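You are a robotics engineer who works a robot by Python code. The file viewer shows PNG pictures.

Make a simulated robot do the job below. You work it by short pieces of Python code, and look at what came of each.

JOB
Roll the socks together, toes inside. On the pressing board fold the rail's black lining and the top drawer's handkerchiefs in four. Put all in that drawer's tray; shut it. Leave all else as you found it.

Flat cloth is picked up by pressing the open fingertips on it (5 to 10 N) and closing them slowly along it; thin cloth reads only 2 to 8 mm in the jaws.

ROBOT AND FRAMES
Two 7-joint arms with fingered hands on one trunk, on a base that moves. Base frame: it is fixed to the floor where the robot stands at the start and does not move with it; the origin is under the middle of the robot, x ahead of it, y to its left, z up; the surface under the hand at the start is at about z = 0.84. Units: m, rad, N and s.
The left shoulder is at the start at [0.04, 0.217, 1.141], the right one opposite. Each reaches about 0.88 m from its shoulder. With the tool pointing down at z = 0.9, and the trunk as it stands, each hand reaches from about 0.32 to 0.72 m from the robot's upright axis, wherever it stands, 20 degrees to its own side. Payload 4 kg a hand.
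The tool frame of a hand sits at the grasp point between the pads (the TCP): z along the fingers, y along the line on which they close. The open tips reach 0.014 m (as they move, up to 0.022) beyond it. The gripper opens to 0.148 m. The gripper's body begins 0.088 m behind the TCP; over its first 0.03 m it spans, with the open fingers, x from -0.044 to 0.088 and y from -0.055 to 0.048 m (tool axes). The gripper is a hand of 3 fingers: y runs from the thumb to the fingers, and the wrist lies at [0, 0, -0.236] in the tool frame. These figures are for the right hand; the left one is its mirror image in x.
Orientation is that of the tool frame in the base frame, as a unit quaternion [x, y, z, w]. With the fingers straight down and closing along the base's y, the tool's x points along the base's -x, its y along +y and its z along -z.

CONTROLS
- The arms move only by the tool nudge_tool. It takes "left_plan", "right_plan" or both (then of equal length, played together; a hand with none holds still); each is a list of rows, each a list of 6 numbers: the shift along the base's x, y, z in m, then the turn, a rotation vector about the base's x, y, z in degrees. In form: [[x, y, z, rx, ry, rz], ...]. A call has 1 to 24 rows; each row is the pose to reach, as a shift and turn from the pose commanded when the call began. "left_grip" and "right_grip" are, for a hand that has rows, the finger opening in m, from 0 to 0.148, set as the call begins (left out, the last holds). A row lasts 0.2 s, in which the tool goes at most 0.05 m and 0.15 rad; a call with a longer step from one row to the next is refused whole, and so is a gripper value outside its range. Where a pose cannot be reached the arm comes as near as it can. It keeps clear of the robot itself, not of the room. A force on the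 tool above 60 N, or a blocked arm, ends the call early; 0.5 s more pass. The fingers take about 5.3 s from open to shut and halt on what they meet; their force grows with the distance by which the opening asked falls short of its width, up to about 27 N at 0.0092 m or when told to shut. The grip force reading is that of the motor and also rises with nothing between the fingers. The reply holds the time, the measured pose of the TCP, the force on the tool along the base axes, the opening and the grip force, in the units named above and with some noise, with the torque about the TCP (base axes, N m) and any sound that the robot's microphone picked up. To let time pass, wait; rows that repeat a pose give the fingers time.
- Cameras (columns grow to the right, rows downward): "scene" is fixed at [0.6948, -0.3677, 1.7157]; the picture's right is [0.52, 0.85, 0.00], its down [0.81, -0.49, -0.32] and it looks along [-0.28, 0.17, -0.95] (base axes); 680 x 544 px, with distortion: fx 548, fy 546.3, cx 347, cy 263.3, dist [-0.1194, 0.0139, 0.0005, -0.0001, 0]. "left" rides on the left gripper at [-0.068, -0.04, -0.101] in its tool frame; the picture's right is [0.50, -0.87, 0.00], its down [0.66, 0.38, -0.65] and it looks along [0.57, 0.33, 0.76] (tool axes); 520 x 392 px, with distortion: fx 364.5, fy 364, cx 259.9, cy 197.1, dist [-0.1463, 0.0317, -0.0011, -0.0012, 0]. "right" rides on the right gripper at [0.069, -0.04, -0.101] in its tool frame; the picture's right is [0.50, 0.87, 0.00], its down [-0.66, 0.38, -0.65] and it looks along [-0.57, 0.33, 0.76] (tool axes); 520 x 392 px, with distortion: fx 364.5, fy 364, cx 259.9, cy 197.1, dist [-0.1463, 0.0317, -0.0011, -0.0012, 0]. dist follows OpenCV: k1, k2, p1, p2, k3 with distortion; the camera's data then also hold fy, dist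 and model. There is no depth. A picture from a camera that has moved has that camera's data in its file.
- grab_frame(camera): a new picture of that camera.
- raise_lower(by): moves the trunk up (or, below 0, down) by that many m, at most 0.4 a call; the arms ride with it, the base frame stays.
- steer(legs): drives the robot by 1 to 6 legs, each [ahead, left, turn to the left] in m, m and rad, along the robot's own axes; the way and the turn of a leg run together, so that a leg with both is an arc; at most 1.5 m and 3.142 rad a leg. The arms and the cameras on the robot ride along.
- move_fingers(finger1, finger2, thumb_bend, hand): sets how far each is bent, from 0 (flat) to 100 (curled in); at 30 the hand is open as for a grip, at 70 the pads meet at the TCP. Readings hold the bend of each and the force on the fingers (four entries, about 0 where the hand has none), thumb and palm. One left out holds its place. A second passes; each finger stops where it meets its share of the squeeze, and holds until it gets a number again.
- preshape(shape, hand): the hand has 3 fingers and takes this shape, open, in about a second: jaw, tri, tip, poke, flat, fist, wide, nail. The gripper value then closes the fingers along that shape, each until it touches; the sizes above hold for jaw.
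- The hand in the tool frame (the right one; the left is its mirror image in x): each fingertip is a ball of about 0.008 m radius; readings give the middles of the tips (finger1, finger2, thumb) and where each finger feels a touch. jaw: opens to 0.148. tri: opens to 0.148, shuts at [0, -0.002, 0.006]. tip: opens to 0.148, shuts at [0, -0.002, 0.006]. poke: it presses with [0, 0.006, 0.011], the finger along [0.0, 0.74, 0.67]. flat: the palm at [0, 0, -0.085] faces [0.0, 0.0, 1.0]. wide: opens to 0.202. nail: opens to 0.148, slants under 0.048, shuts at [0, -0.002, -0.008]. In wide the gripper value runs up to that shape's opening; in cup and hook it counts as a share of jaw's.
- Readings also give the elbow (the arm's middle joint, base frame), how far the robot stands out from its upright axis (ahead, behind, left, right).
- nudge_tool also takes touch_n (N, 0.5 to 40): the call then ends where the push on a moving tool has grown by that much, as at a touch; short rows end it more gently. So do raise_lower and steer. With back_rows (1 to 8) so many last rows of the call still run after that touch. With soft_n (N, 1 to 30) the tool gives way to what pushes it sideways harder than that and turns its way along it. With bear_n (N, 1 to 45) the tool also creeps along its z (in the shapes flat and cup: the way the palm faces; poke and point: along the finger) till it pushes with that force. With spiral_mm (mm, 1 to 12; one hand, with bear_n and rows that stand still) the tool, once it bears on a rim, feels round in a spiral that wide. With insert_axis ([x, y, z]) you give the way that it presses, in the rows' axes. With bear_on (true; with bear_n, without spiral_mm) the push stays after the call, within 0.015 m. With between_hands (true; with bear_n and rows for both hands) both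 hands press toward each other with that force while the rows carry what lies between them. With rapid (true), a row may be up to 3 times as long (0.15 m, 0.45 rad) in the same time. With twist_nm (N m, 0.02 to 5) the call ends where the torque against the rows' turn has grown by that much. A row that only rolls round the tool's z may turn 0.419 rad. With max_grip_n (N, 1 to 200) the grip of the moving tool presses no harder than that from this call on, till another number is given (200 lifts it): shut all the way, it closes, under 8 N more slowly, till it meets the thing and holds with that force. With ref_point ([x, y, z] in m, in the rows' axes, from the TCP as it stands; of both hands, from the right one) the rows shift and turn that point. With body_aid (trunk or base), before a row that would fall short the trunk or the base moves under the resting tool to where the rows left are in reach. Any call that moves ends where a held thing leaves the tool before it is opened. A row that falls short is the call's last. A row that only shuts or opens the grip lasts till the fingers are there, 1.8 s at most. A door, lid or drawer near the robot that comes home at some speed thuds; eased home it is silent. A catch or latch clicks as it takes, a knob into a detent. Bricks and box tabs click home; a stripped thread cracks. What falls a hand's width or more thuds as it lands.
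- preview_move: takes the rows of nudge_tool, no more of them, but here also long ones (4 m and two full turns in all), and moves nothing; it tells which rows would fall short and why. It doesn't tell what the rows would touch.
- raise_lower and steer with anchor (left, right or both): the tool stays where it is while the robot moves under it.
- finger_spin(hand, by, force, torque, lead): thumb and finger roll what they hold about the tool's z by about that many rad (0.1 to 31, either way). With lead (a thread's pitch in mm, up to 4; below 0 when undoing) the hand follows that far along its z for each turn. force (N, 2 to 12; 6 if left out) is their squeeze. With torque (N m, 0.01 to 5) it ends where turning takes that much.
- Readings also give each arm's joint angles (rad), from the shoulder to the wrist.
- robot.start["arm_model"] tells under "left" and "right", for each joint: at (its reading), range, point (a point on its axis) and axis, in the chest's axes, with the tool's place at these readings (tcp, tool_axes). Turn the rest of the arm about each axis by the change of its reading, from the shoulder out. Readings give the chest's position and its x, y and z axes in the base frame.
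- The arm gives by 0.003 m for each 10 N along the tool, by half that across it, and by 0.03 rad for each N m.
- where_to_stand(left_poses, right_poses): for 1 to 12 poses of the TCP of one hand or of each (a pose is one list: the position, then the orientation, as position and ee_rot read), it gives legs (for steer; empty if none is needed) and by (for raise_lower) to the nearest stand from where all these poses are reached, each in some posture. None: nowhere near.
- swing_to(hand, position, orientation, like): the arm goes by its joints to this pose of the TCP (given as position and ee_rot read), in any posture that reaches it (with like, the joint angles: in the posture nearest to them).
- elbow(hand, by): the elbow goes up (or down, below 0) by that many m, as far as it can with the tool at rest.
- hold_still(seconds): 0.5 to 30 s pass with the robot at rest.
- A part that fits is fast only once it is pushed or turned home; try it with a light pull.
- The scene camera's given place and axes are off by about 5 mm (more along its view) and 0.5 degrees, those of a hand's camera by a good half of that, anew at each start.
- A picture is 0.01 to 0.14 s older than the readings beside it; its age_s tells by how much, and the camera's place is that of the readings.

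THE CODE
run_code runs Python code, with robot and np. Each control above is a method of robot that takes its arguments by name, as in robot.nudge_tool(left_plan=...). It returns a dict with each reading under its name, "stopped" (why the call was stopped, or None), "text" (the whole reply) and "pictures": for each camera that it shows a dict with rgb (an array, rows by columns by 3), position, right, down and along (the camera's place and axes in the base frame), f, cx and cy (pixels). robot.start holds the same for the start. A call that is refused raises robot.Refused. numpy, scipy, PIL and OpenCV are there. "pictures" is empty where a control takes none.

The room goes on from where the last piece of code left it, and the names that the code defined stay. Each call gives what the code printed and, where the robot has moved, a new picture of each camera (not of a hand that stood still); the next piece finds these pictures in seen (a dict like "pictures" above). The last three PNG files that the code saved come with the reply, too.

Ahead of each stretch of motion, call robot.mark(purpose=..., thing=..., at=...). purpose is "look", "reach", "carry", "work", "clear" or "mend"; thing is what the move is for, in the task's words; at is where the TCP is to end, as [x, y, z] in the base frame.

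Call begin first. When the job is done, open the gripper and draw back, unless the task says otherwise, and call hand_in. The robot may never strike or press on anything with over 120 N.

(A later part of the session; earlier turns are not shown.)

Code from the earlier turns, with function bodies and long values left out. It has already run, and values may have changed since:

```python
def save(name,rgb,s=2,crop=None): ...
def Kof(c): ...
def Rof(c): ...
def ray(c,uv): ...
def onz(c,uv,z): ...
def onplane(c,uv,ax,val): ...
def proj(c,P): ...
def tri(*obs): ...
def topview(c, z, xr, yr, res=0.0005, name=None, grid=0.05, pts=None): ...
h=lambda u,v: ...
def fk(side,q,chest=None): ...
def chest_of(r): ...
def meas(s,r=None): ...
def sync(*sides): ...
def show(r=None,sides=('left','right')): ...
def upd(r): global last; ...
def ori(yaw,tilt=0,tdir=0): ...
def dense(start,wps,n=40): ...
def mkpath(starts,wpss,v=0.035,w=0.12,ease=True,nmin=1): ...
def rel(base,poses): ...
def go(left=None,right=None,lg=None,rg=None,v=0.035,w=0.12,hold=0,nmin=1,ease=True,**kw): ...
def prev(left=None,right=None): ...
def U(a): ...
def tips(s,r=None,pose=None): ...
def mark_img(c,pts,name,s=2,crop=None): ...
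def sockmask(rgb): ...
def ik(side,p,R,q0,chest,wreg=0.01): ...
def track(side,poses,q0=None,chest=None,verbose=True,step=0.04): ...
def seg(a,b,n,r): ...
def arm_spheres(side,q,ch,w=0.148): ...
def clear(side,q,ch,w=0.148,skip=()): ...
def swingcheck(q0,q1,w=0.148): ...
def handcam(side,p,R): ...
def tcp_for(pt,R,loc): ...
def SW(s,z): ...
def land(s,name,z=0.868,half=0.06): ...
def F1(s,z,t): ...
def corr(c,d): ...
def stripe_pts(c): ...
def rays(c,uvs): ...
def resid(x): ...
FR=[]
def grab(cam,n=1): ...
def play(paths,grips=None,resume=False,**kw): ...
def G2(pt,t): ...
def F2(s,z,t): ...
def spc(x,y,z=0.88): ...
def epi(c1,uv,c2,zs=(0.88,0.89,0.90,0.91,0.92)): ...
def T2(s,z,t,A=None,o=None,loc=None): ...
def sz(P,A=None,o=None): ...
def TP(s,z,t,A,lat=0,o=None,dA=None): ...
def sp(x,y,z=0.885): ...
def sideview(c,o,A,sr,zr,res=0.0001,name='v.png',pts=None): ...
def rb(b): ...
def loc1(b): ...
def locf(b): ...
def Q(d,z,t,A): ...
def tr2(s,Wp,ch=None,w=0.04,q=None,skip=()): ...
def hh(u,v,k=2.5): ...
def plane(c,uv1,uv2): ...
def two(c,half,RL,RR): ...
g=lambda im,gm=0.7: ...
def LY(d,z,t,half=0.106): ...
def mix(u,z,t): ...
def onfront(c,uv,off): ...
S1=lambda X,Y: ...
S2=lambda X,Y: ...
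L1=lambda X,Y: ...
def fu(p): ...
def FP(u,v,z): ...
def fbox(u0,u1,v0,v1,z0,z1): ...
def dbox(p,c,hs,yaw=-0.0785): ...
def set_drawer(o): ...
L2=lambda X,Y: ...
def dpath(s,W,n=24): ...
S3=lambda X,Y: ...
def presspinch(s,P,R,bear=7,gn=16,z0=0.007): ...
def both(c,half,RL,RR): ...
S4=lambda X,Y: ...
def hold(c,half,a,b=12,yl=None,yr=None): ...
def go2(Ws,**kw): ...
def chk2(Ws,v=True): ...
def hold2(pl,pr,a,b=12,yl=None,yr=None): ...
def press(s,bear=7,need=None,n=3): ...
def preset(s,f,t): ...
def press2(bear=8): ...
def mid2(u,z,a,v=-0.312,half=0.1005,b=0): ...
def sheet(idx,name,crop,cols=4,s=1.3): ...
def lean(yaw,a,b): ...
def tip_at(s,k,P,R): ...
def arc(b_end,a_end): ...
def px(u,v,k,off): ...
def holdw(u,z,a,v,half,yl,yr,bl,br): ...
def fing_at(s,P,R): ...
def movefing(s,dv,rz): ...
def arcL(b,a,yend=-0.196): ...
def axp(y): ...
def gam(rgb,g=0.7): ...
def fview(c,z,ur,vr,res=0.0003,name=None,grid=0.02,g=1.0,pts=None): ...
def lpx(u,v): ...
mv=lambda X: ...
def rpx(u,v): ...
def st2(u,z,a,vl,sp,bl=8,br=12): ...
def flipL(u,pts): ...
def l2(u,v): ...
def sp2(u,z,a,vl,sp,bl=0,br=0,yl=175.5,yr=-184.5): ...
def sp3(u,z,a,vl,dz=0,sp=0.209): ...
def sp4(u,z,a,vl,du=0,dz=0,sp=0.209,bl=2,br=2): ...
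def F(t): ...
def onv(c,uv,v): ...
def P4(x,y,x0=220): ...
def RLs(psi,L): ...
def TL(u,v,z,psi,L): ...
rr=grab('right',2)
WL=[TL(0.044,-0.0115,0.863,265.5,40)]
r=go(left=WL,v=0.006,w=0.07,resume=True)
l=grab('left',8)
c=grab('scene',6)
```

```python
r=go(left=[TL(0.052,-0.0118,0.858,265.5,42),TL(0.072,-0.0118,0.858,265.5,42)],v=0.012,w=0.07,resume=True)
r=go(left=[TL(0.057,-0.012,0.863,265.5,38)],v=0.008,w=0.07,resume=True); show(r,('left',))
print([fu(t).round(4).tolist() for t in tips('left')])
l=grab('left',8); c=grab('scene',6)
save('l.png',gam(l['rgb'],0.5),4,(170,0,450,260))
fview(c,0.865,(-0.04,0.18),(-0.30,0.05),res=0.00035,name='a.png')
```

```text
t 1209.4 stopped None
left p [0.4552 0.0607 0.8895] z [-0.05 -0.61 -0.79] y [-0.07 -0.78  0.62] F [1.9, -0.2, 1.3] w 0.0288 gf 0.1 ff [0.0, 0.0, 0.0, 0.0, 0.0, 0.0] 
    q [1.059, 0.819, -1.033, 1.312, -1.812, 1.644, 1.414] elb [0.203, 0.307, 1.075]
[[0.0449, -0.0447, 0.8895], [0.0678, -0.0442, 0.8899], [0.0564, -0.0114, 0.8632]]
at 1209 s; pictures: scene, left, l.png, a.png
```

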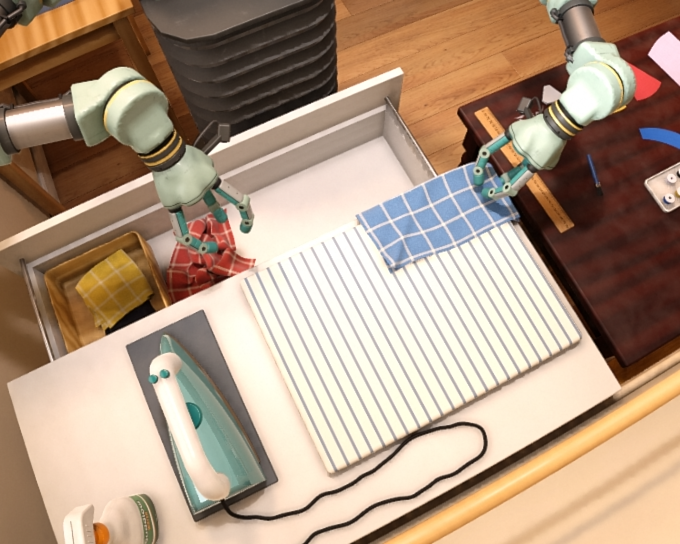

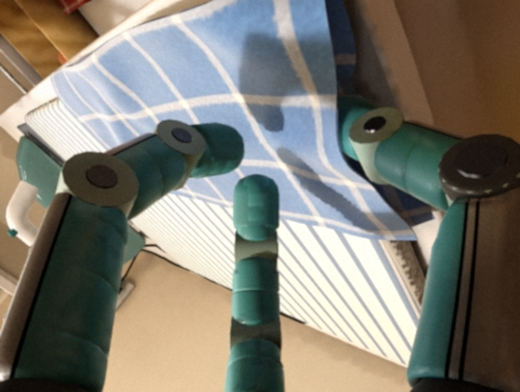

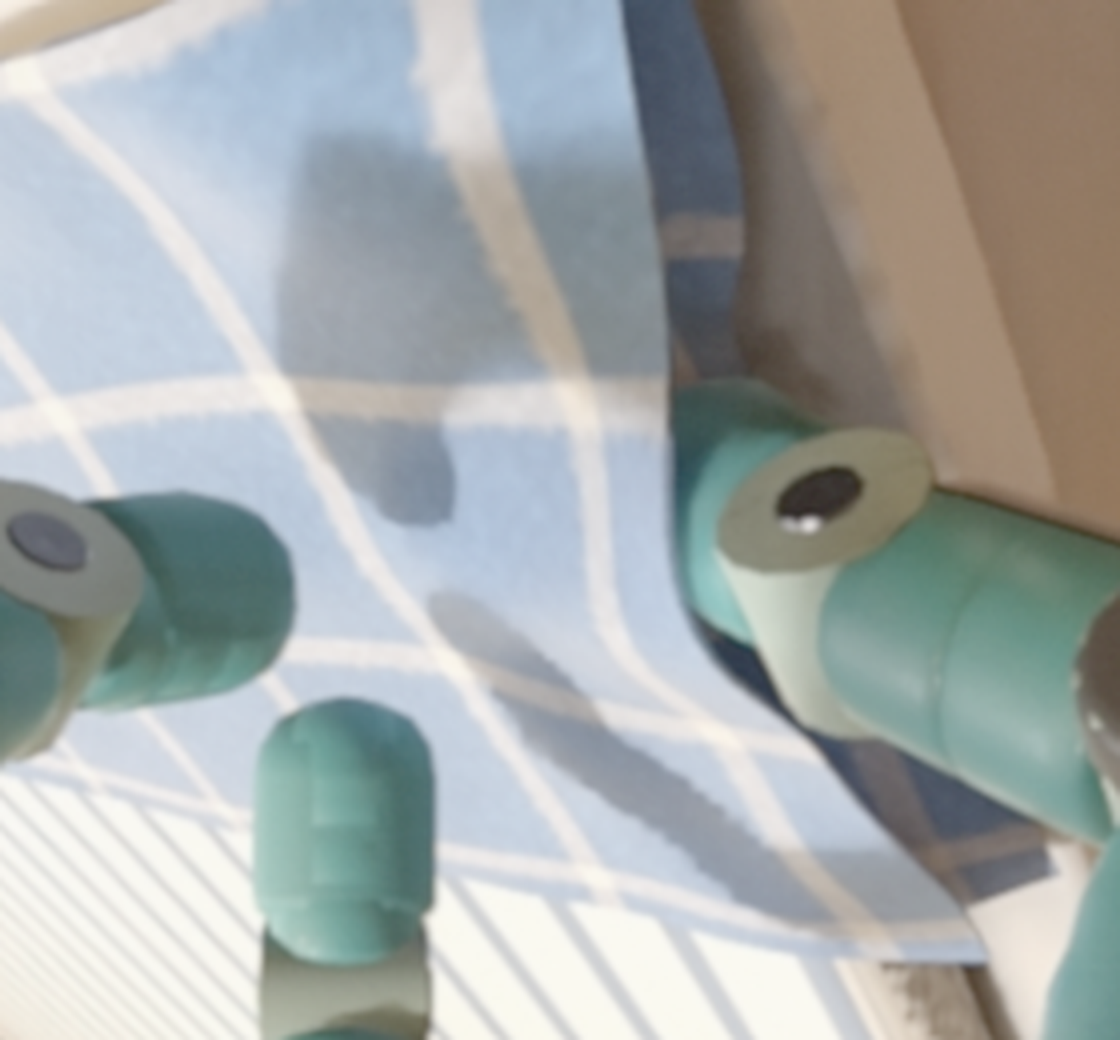

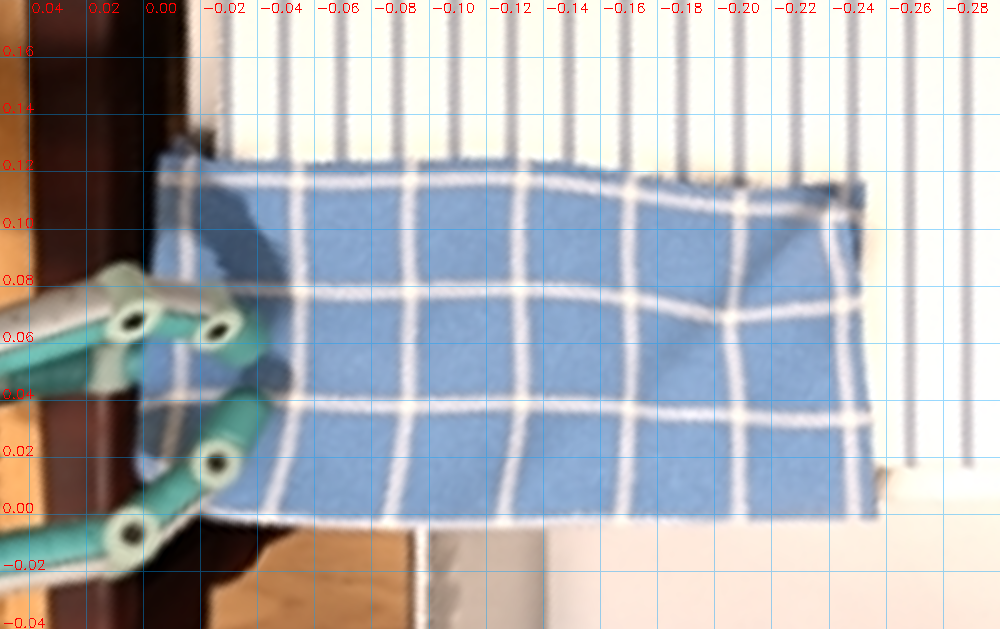

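```python
WL=[TL(0.052,0.012,0.860,267,42),TL(0.028,0.024,0.854,278,48),TL(-0.012,0.014,0.852,296,50),TL(-0.022,-0.016,0.851,308,50)]
robot.mark(purpose='mend',thing='blue handkerchief',at=WL[-1][0].tolist())
if 'every row' in prev(left=WL)['text']:
    r=go(left=WL,v=0.018,w=0.12,resume=True); show(r,('left',))
    print([fu(t).round(4).tolist() for t in tips('left')])
    l=grab('left',6); c=grab('scene',6)
    save('l.png',gam(l['rgb'],0.7),2)
    fview(c,0.865,(-0.04,0.18),(-0.30,0.05),res=0.00035,name='a.png')
```

```text
every row is in reach
left fingertips at the last pose, as now bent (base frame): [[0.386, 0.058, 0.883], [0.404, 0.072, 0.883], [0.378, 0.086, 0.851]]
t 1211.9 stopped None
left p [0.3896 0.0729 0.8824] z [ 0.47 -0.61 -0.64] y [ 0.39 -0.51  0.76] F [2.4, 0.4, 0.1] w 0.0288 gf 0.0 ff [0.0, 0.0, 0.0, 0.0, 0.0, 0.0] 
    q [0.44, 1.141, -0.688, 2.046, -2.08, 0.822, 2.735] elb [0.061, 0.393, 1.049]
[[-0.0121, -0.0426, 0.8844], [0.0044, -0.0267, 0.8846], [-0.0221, -0.0148, 0.8519]]
at 1212 s; pictures: scene, left, l.png, a.png
```

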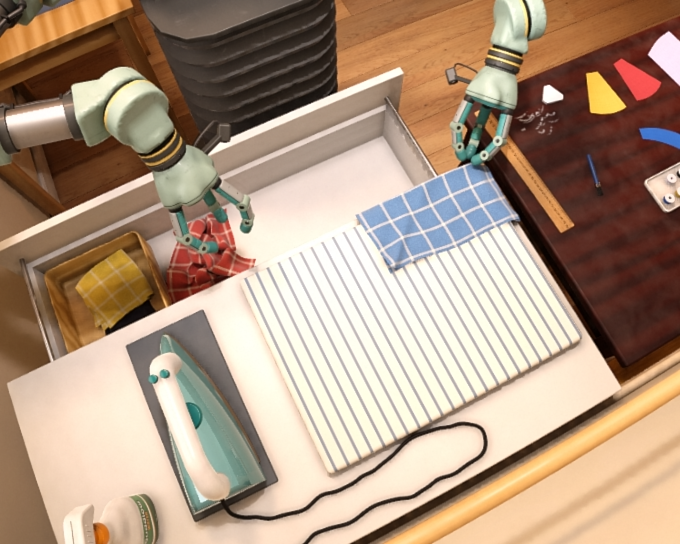

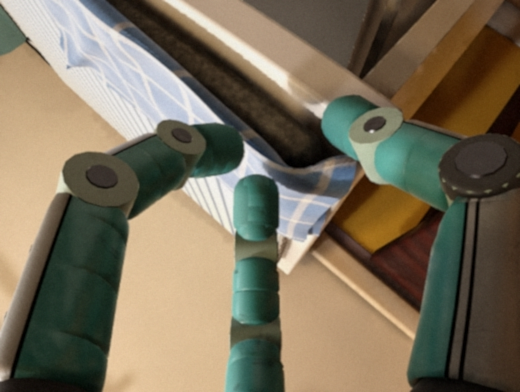

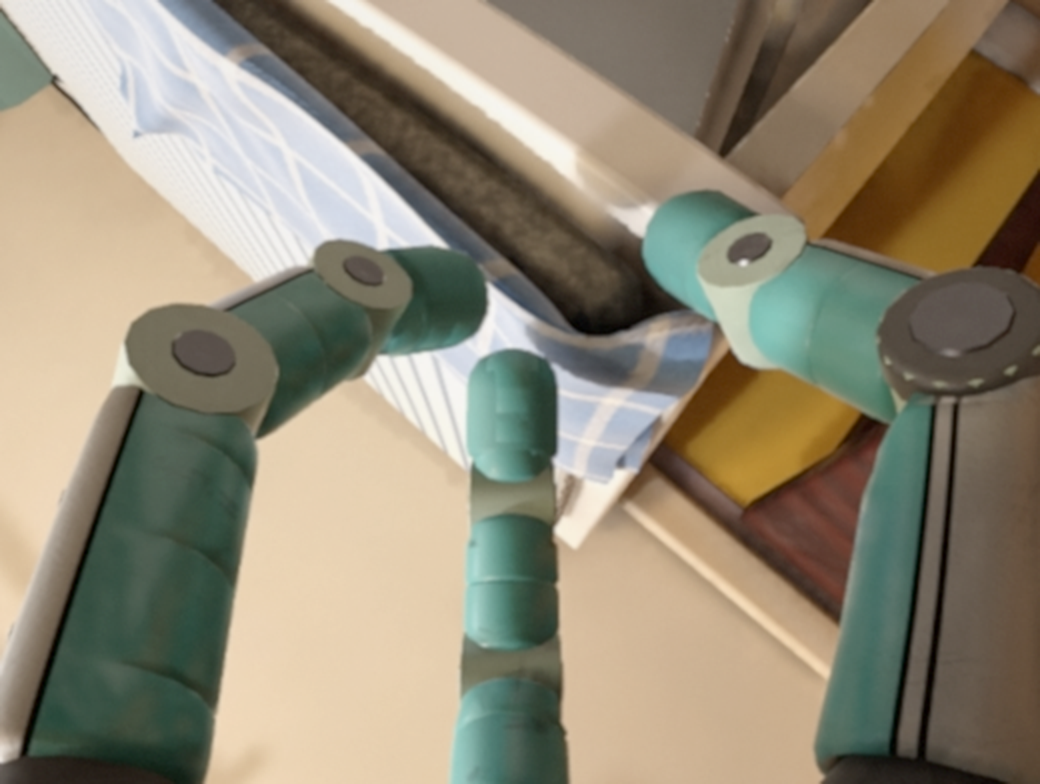

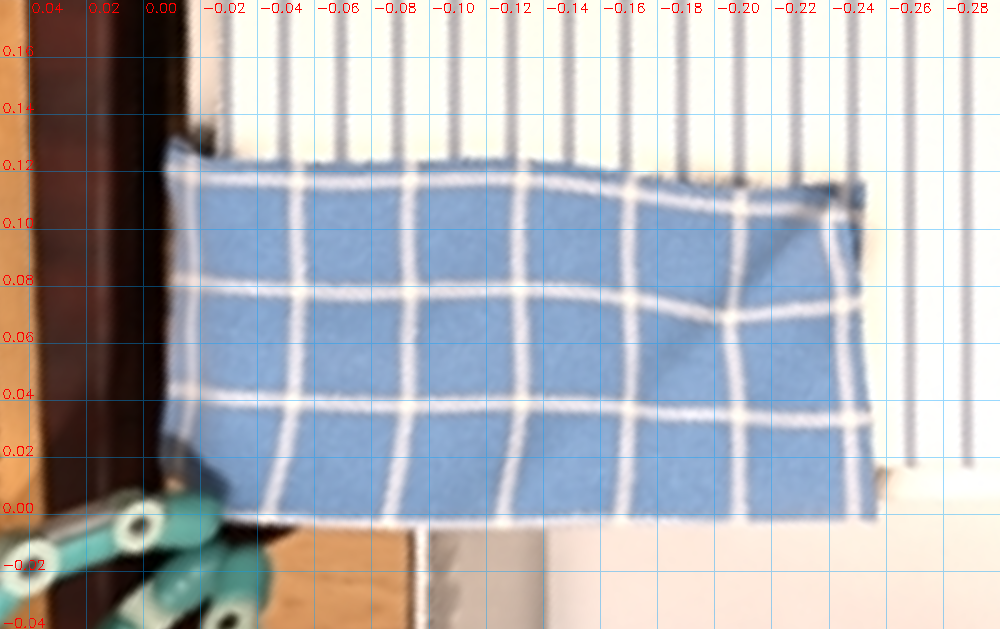

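```python
WL=[TL(-0.008,-0.0245,0.8505,307,50),TL(0.005,-0.026,0.851,305,49),TL(0.0055,-0.0225,0.861,301,48),TL(0.013,-0.0165,0.868,294,47),
    TL(0.03,-0.0165,0.869,283,46),TL(0.047,-0.0165,0.869,273,44),TL(0.064,-0.0165,0.869,265.5,42)]
robot.mark(purpose='reach',thing='blue handkerchief',at=TL(0.052,-0.0165,0.869,265.5,40)[0].tolist())
if 'every row' in prev(left=WL)['text']:
    r=go(left=WL,v=0.009,w=0.07,resume=True); show(r,('left',))
    print([fu(t).round(4).tolist() for t in tips('left')])
    l=grab('left',6); c=grab('scene',6)
    save('l.png',gam(l['rgb'],0.5),4,(170,0,450,260))
    fview(c,0.865,(-0.04,0.18),(-0.30,0.05),res=0.00035,name='a.png')
```

```text
every row is in reach
left fingertips at the last pose, as now bent (base frame): [[0.45, 0.049, 0.897], [0.473, 0.047, 0.897], [0.464, 0.079, 0.869]]
t 1216.1 stopped None
left p [0.4625 0.0578 0.8973] z [-0.06 -0.67 -0.74] y [-0.06 -0.74  0.67] F [0.1, 1.6, 2.6] w 0.0292 gf 0.0 ff [0.1, 0.1, 0.0, 0.1, 0.0, 0.0] 
    q [1.073, 0.808, -1.04, 1.248, -1.731, 1.639, 1.356] elb [0.206, 0.303, 1.077]
[[0.0524, -0.047, 0.898], [0.0753, -0.0464, 0.8983], [0.0638, -0.0148, 0.869]]
at 1216 s; pictures: scene, left, l.png, a.png
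```

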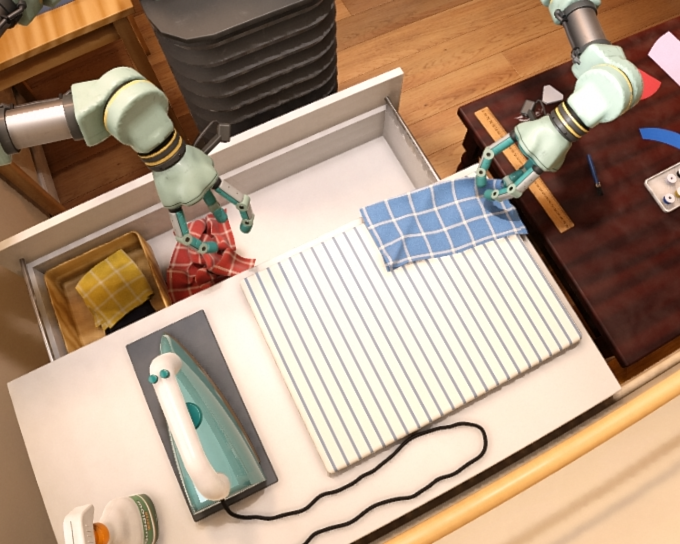

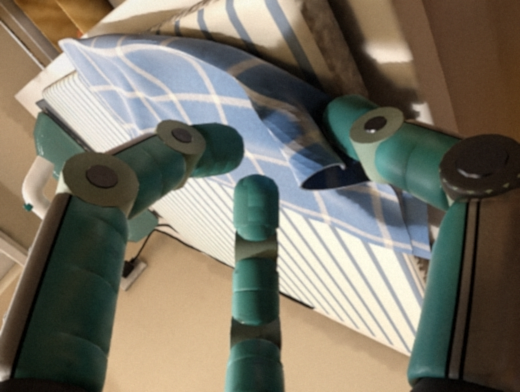

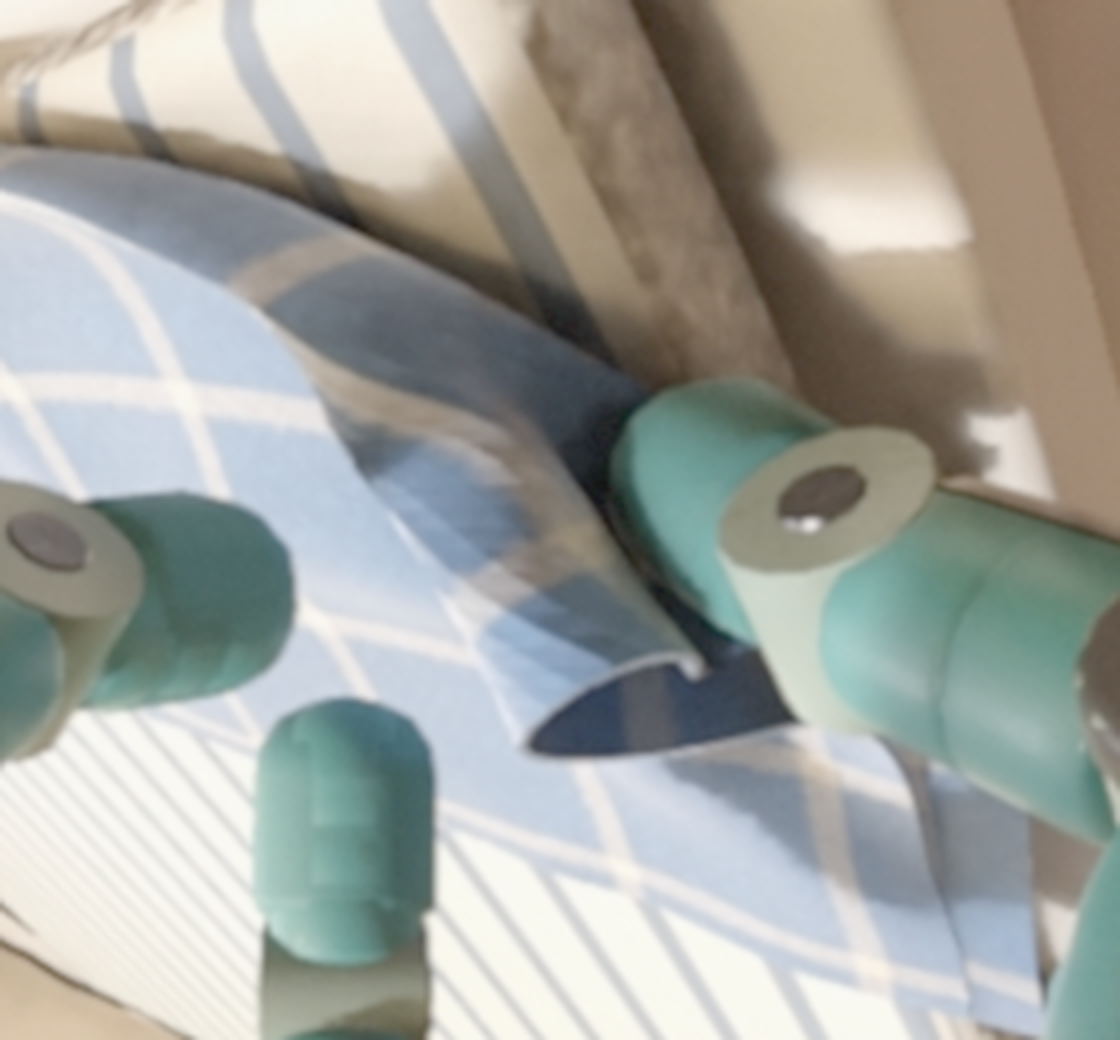

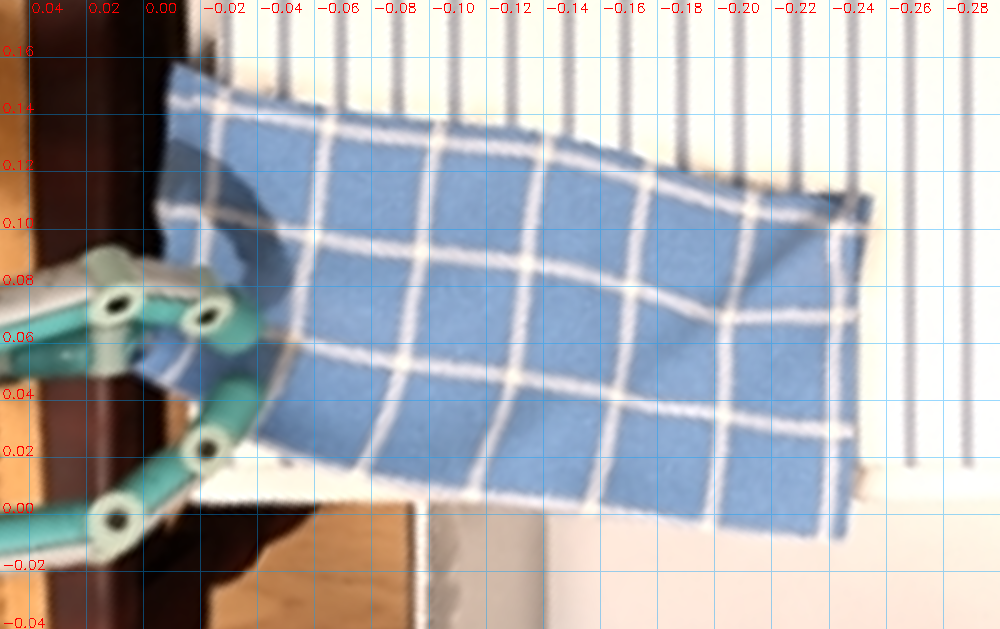

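```python
WL=[TL(0.058,-0.0115,0.863,280,45),TL(0.054,-0.0115,0.854,300,48),TL(0.064,-0.0118,0.853,308,48)]
if 'every row' in prev(left=WL)['text']:
    r=go(left=WL,v=0.008,w=0.1,resume=True); show(r,('left',))
    print([fu(t).round(4).tolist() for t in tips('left')])
    l=grab('left',6); c=grab('scene',6)
    save('l.png',gam(l['rgb'],0.5),4,(170,20,450,300))
    fview(c,0.865,(-0.04,0.18),(-0.30,0.05),res=0.00035,name='a.png')
```

```text
every row is in reach
left fingertips at the last pose, as now bent (base frame): [[0.473, 0.054, 0.885], [0.491, 0.068, 0.885], [0.464, 0.084, 0.853]]
t 1218.5 stopped None
left p [0.4762 0.0683 0.8831] z [ 0.45 -0.59 -0.67] y [ 0.41 -0.53  0.74] F [1.5, 0.0, -0.6] w 0.0292 gf 0.1 ff [0.0, 0.1, 0.0, 0.1, 0.1, 0.0] 
    q [0.698, 0.962, -0.78, 1.73, -2.012, 0.997, 2.51] elb [0.126, 0.351, 1.033]
[[0.0746, -0.0404, 0.8848], [0.0911, -0.0245, 0.885], [0.0633, -0.0113, 0.8526]]
at 1219 s; pictures: scene, left, l.png, a.png
```

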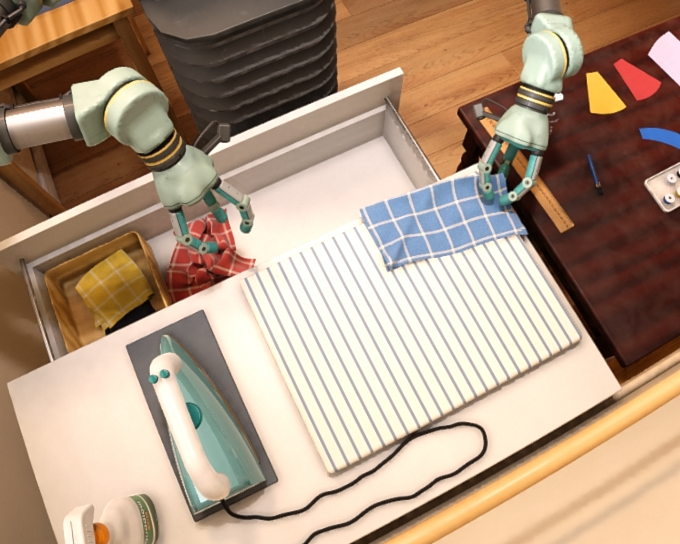

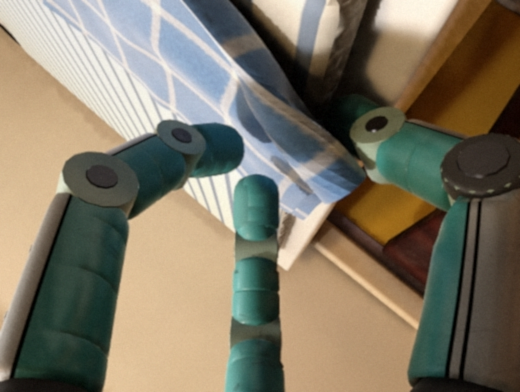

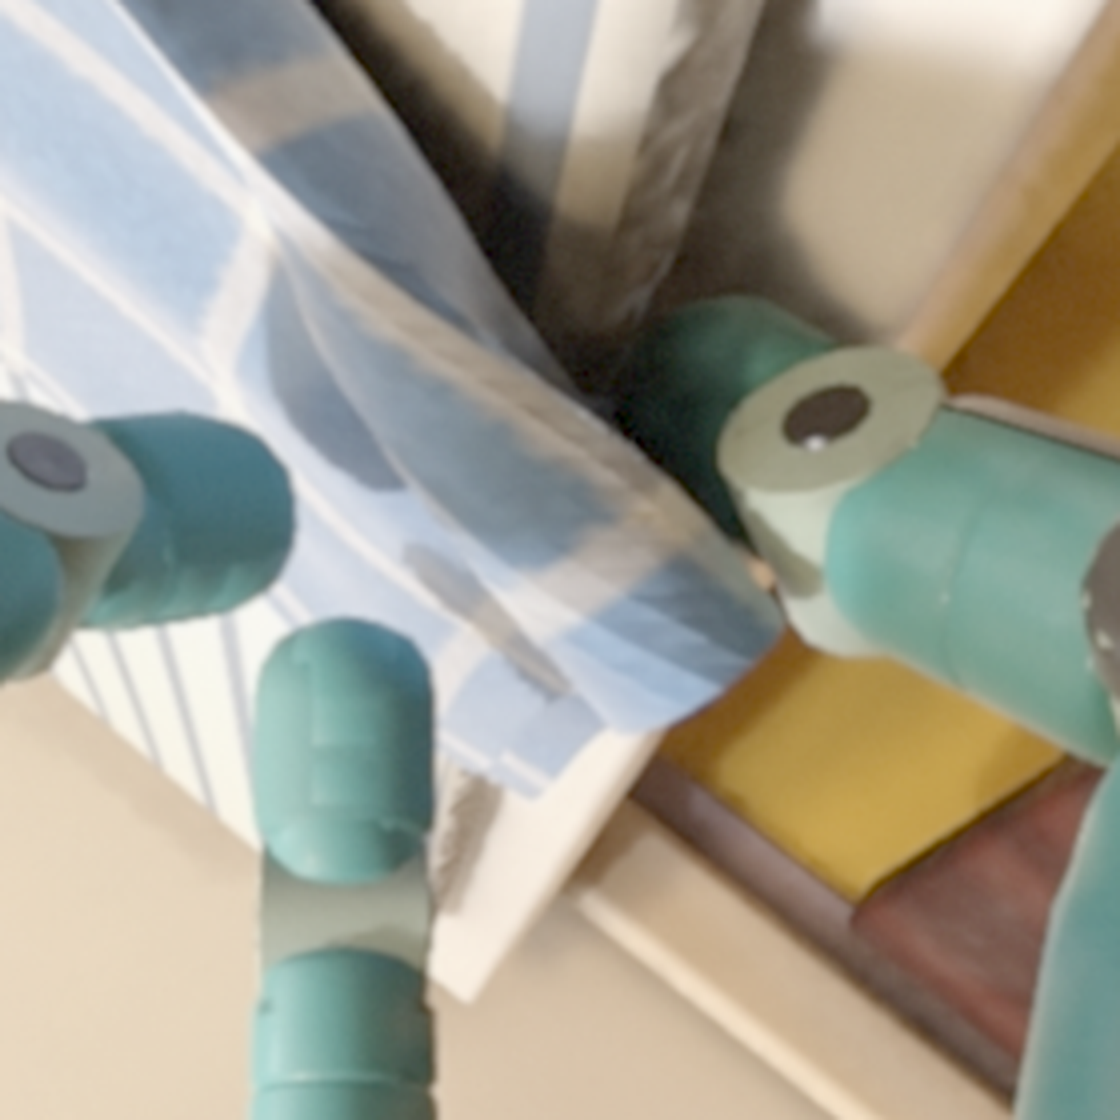

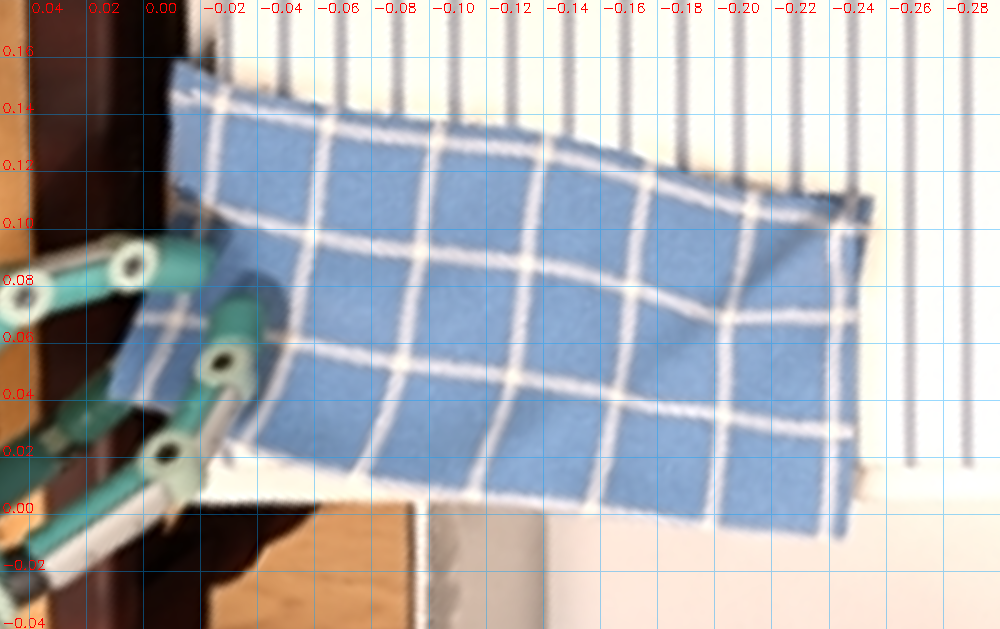

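```python
lp=[f for f in FR if f[0]=='left'][-2][2]
print(fu(lp['position']))
def Q(x,y): return (170+x/4,y/4)
for n,q in [('low mid',(1030,830)),('low line',(1036,995)),('lowc',(1040,1035)),('up2',(908,795)),('up3',(965,980)),('upc',(968,1005))]:
    print(n,[onv(lp,Q(*q),v).round(4).tolist() for v in (0.0,-0.003,-0.006,-0.009,-0.012)])
save('a.png',gam(c['rgb'],0.8),10,(450,160,540,250))
save('l.png',gam(lp['rgb'],0.6),6,(330,150,470,290))
```

```text
[-0.0028  0.0617  0.9449]
low mid [[0.1119, 0.0, 0.8619], [0.1175, -0.003, 0.8578], [0.1231, -0.006, 0.8538], [0.1287, -0.009, 0.8497], [0.1342, -0.012, 0.8457]]
low line [[0.1298, 0.0, 0.8697], [0.1362, -0.003, 0.866], [0.1427, -0.006, 0.8624], [0.1491, -0.009, 0.8587], [0.1556, -0.012, 0.8551]]
lowc [[0.1351, 0.0, 0.8713], [0.1418, -0.003, 0.8677], [0.1485, -0.006, 0.8642], [0.1552, -0.009, 0.8606], [0.1619, -0.012, 0.857]]
up2 [[0.0902, 0.0, 0.8763], [0.0947, -0.003, 0.8729], [0.0992, -0.006, 0.8696], [0.1037, -0.009, 0.8663], [0.1083, -0.012, 0.8629]]
up3 [[0.1145, -0.0, 0.8787], [0.1202, -0.003, 0.8755], [0.126, -0.006, 0.8723], [0.1317, -0.009, 0.8691], [0.1374, -0.012, 0.8659]]
upc [[0.1175, 0.0, 0.8797], [0.1233, -0.003, 0.8765], [0.1292, -0.006, 0.8733], [0.135, -0.009, 0.8702], [0.1409, -0.012, 0.867]]
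at 1219 s; pictures: a.png, l.png
```

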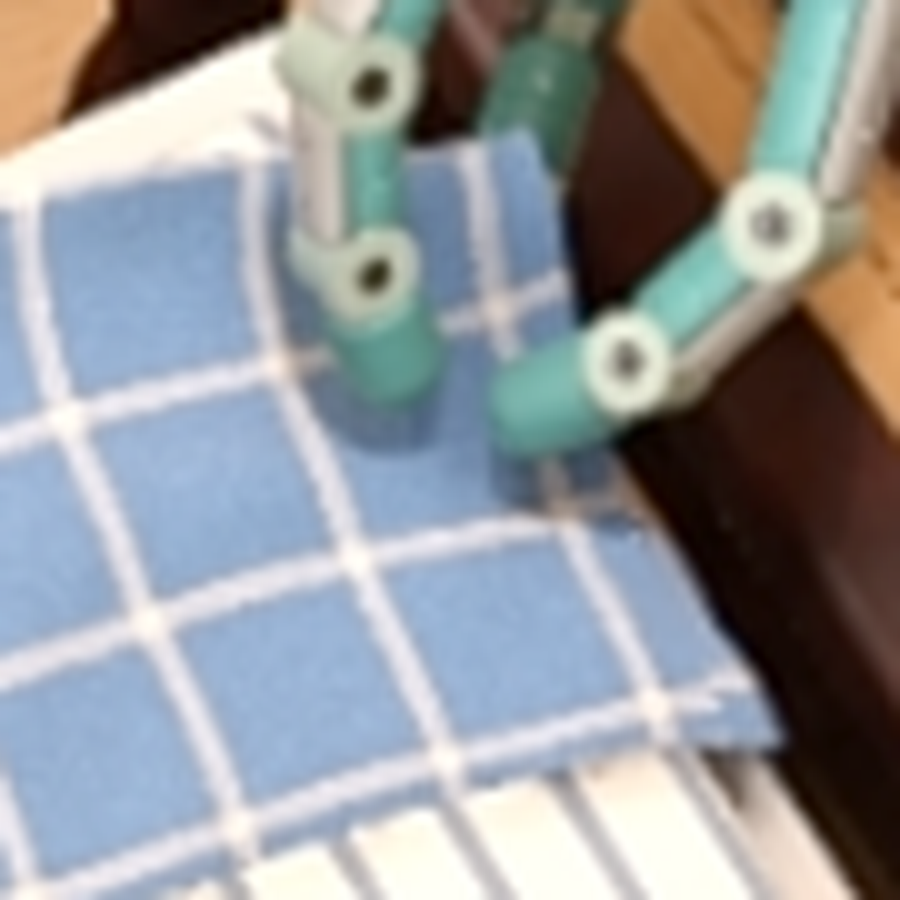

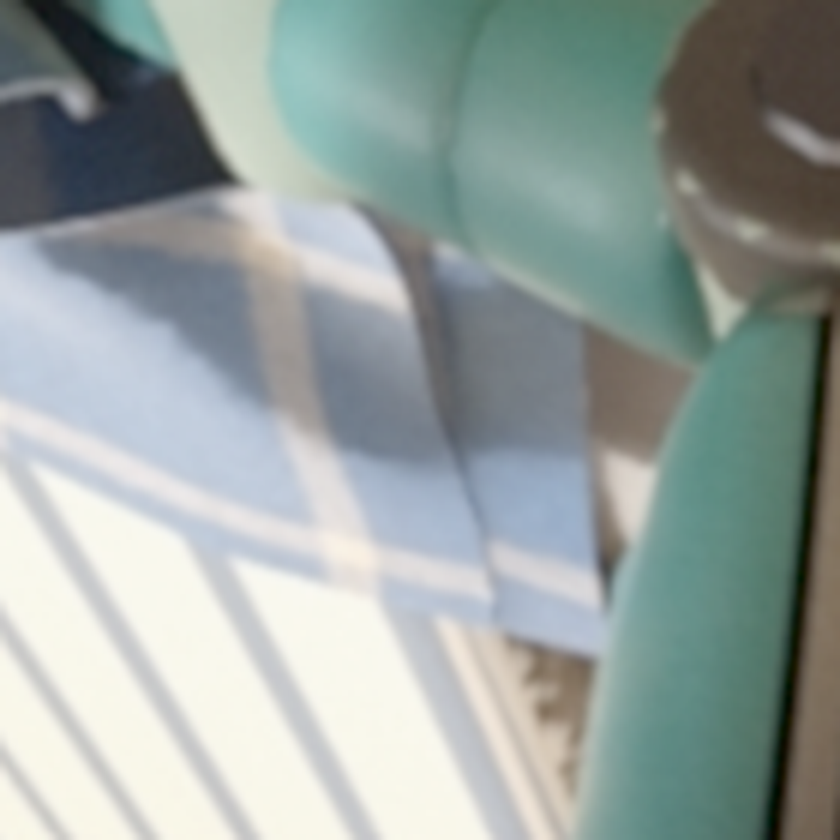

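```python
WL=[TL(0.078,-0.0118,0.8515,303,55),TL(0.094,-0.0118,0.8515,294,57)]
tr2('left',WL,w=0.03,skip=('board',))
if 'every row' in prev(left=WL)['text']:
    r=go(left=WL,v=0.012,w=0.1,resume=True); show(r,('left',))
    print([fu(t).round(4).tolist() for t in tips('left')])
    l=grab('left',6); c=grab('scene',6)
    save('l.png',gam(l['rgb'],0.5),4,(170,20,450,300))
    fview(c,0.865,(-0.04,0.20),(-0.30,0.05),res=0.00035,name='a.png')
```

```text
[0.49 0.07 0.89] err 0.000 0.0 q [ 0.66  0.92 -0.7   1.61 -1.79  0.97  2.21] elb [0.13 0.34 1.02] wr [0.38 0.23 1.03]
       [('top', 0.019), ('dleft', 0.121), ('side', 0.135)]
[0.5  0.07 0.89] err 0.000 0.0 q [ 0.73  0.84 -0.7   1.39 -1.64  1.15  1.82] elb [0.15 0.32 1.02] wr [0.42 0.25 1.02]
       [('top', 0.019), ('dleft', 0.129), ('side', 0.132)]
every row is in reach
left fingertips at the last pose, as now bent (base frame): [[0.494, 0.055, 0.888], [0.515, 0.065, 0.888], [0.494, 0.081, 0.852]]
t 1220.1 stopped None
left p [0.4997 0.0677 0.8852] z [ 0.34 -0.77 -0.54] y [ 0.22 -0.5   0.84] F [2.4, -0.1, 0.9] w 0.0295 gf 0.1 ff [0.1, 0.1, 0.1, 0.0, 0.0, 0.0] 
    q [0.735, 0.866, -0.73, 1.398, -1.587, 1.117, 1.806] elb [0.148, 0.327, 1.021]
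[[0.0944, -0.038, 0.8884], [0.1143, -0.0265, 0.8885], [0.0931, -0.0117, 0.852]]
at 1220 s; pictures: scene, left, l.png, a.png
```

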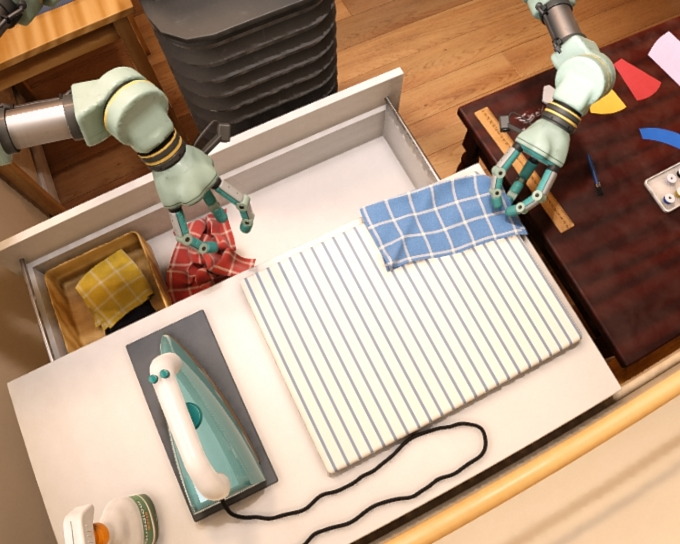

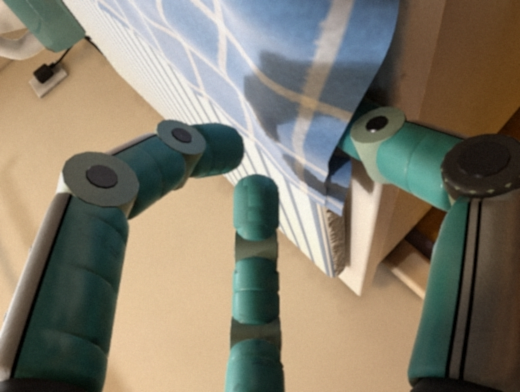

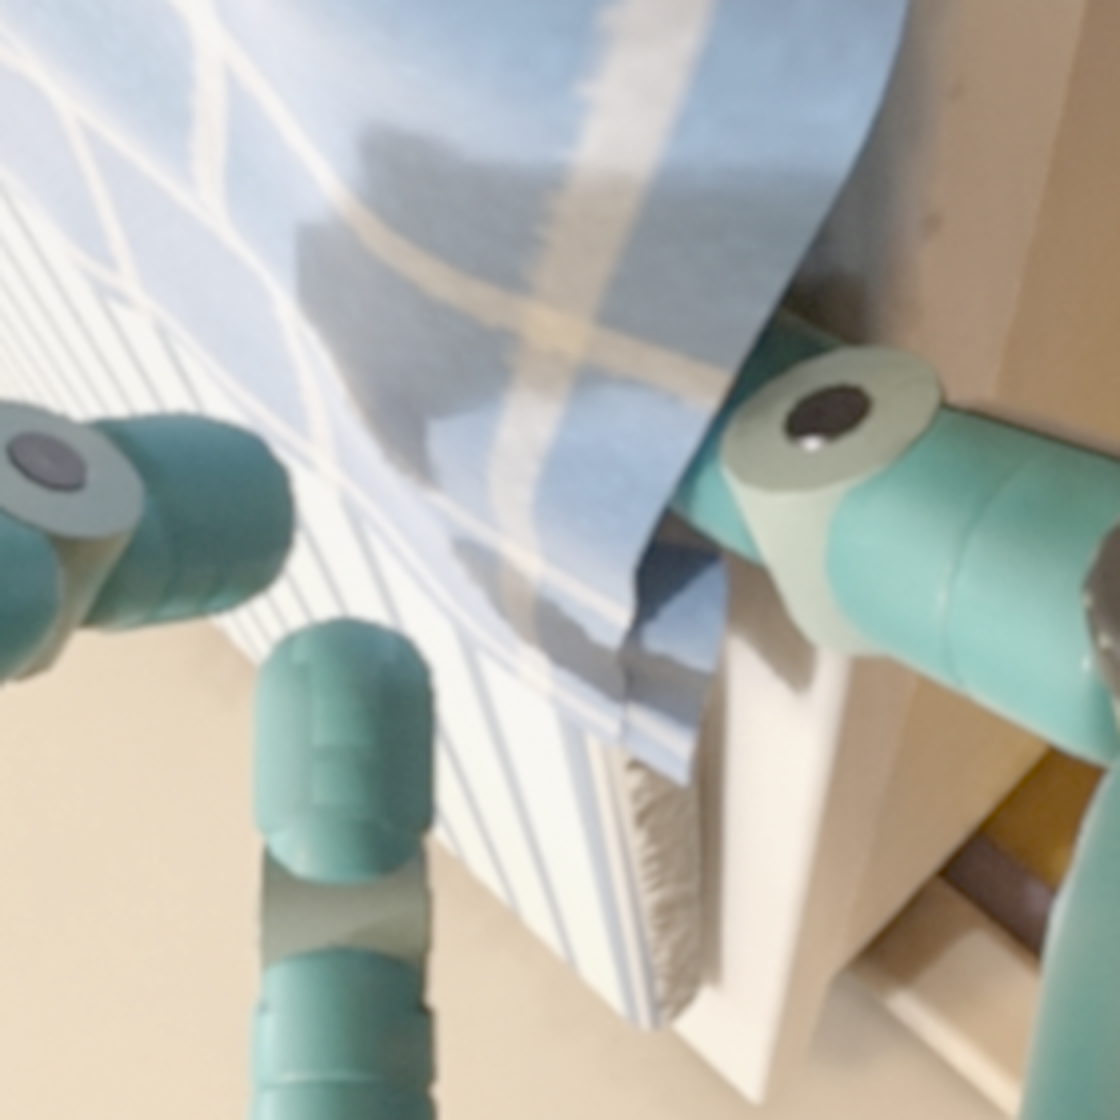

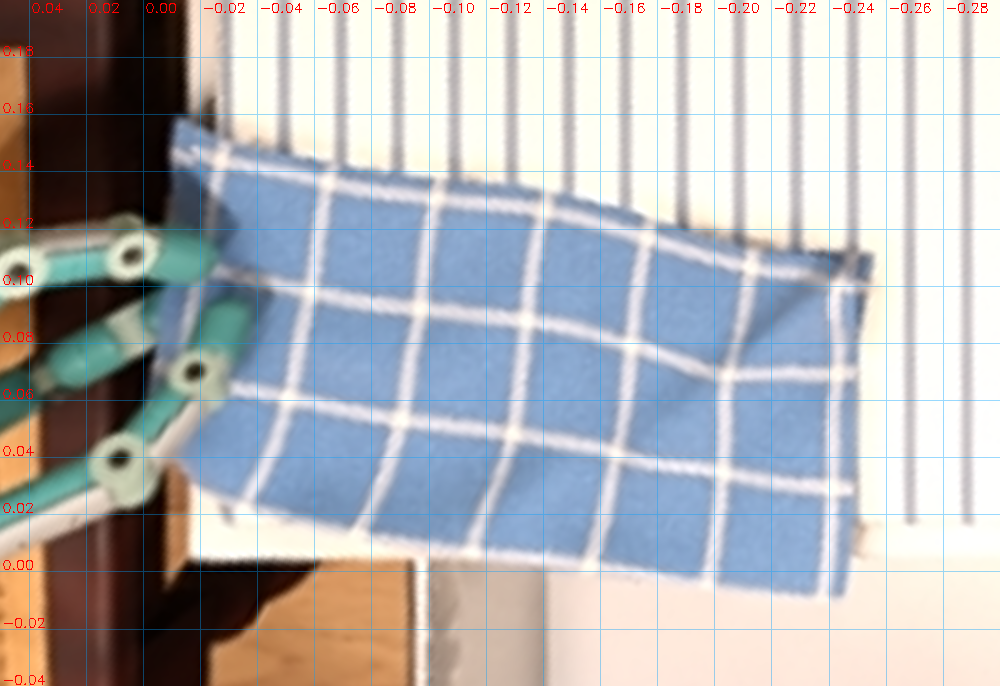

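```python
WL=[TL(0.094,-0.012,0.860,285,50),TL(0.093,-0.0135,0.866,272,42)]
if 'every row' in prev(left=WL)['text']:
    r=go(left=WL,v=0.008,w=0.1,resume=True); show(r,('left',))
    print([fu(t).round(4).tolist() for t in tips('left')])
    l=grab('left',6); c=grab('scene',6)
    save('l.png',gam(l['rgb'],0.5),4,(170,0,450,280))
    fview(c,0.865,(-0.04,0.20),(-0.30,0.05),res=0.00035,name='a.png')
```

```text
every row is in reach
left fingertips at the last pose, as now bent (base frame): [[0.483, 0.047, 0.895], [0.506, 0.048, 0.895], [0.493, 0.08, 0.866]]
t 1222.2 stopped None
left p [0.4941 0.0569 0.8942] z [ 0.02 -0.67 -0.74] y [ 0.02 -0.74  0.67] F [0.3, 1.5, 1.4] w 0.0299 gf 0.1 ff [0.0, 0.0, 0.0, 0.0, 0.0, 0.1] 
    q [1.091, 0.766, -1.037, 1.159, -1.733, 1.576, 1.428] elb [0.216, 0.291, 1.076]
[[0.0851, -0.0466, 0.8949], [0.1078, -0.0435, 0.8952], [0.0923, -0.0126, 0.8652]]
at 1222 s; pictures: scene, left, l.png, a.png
```

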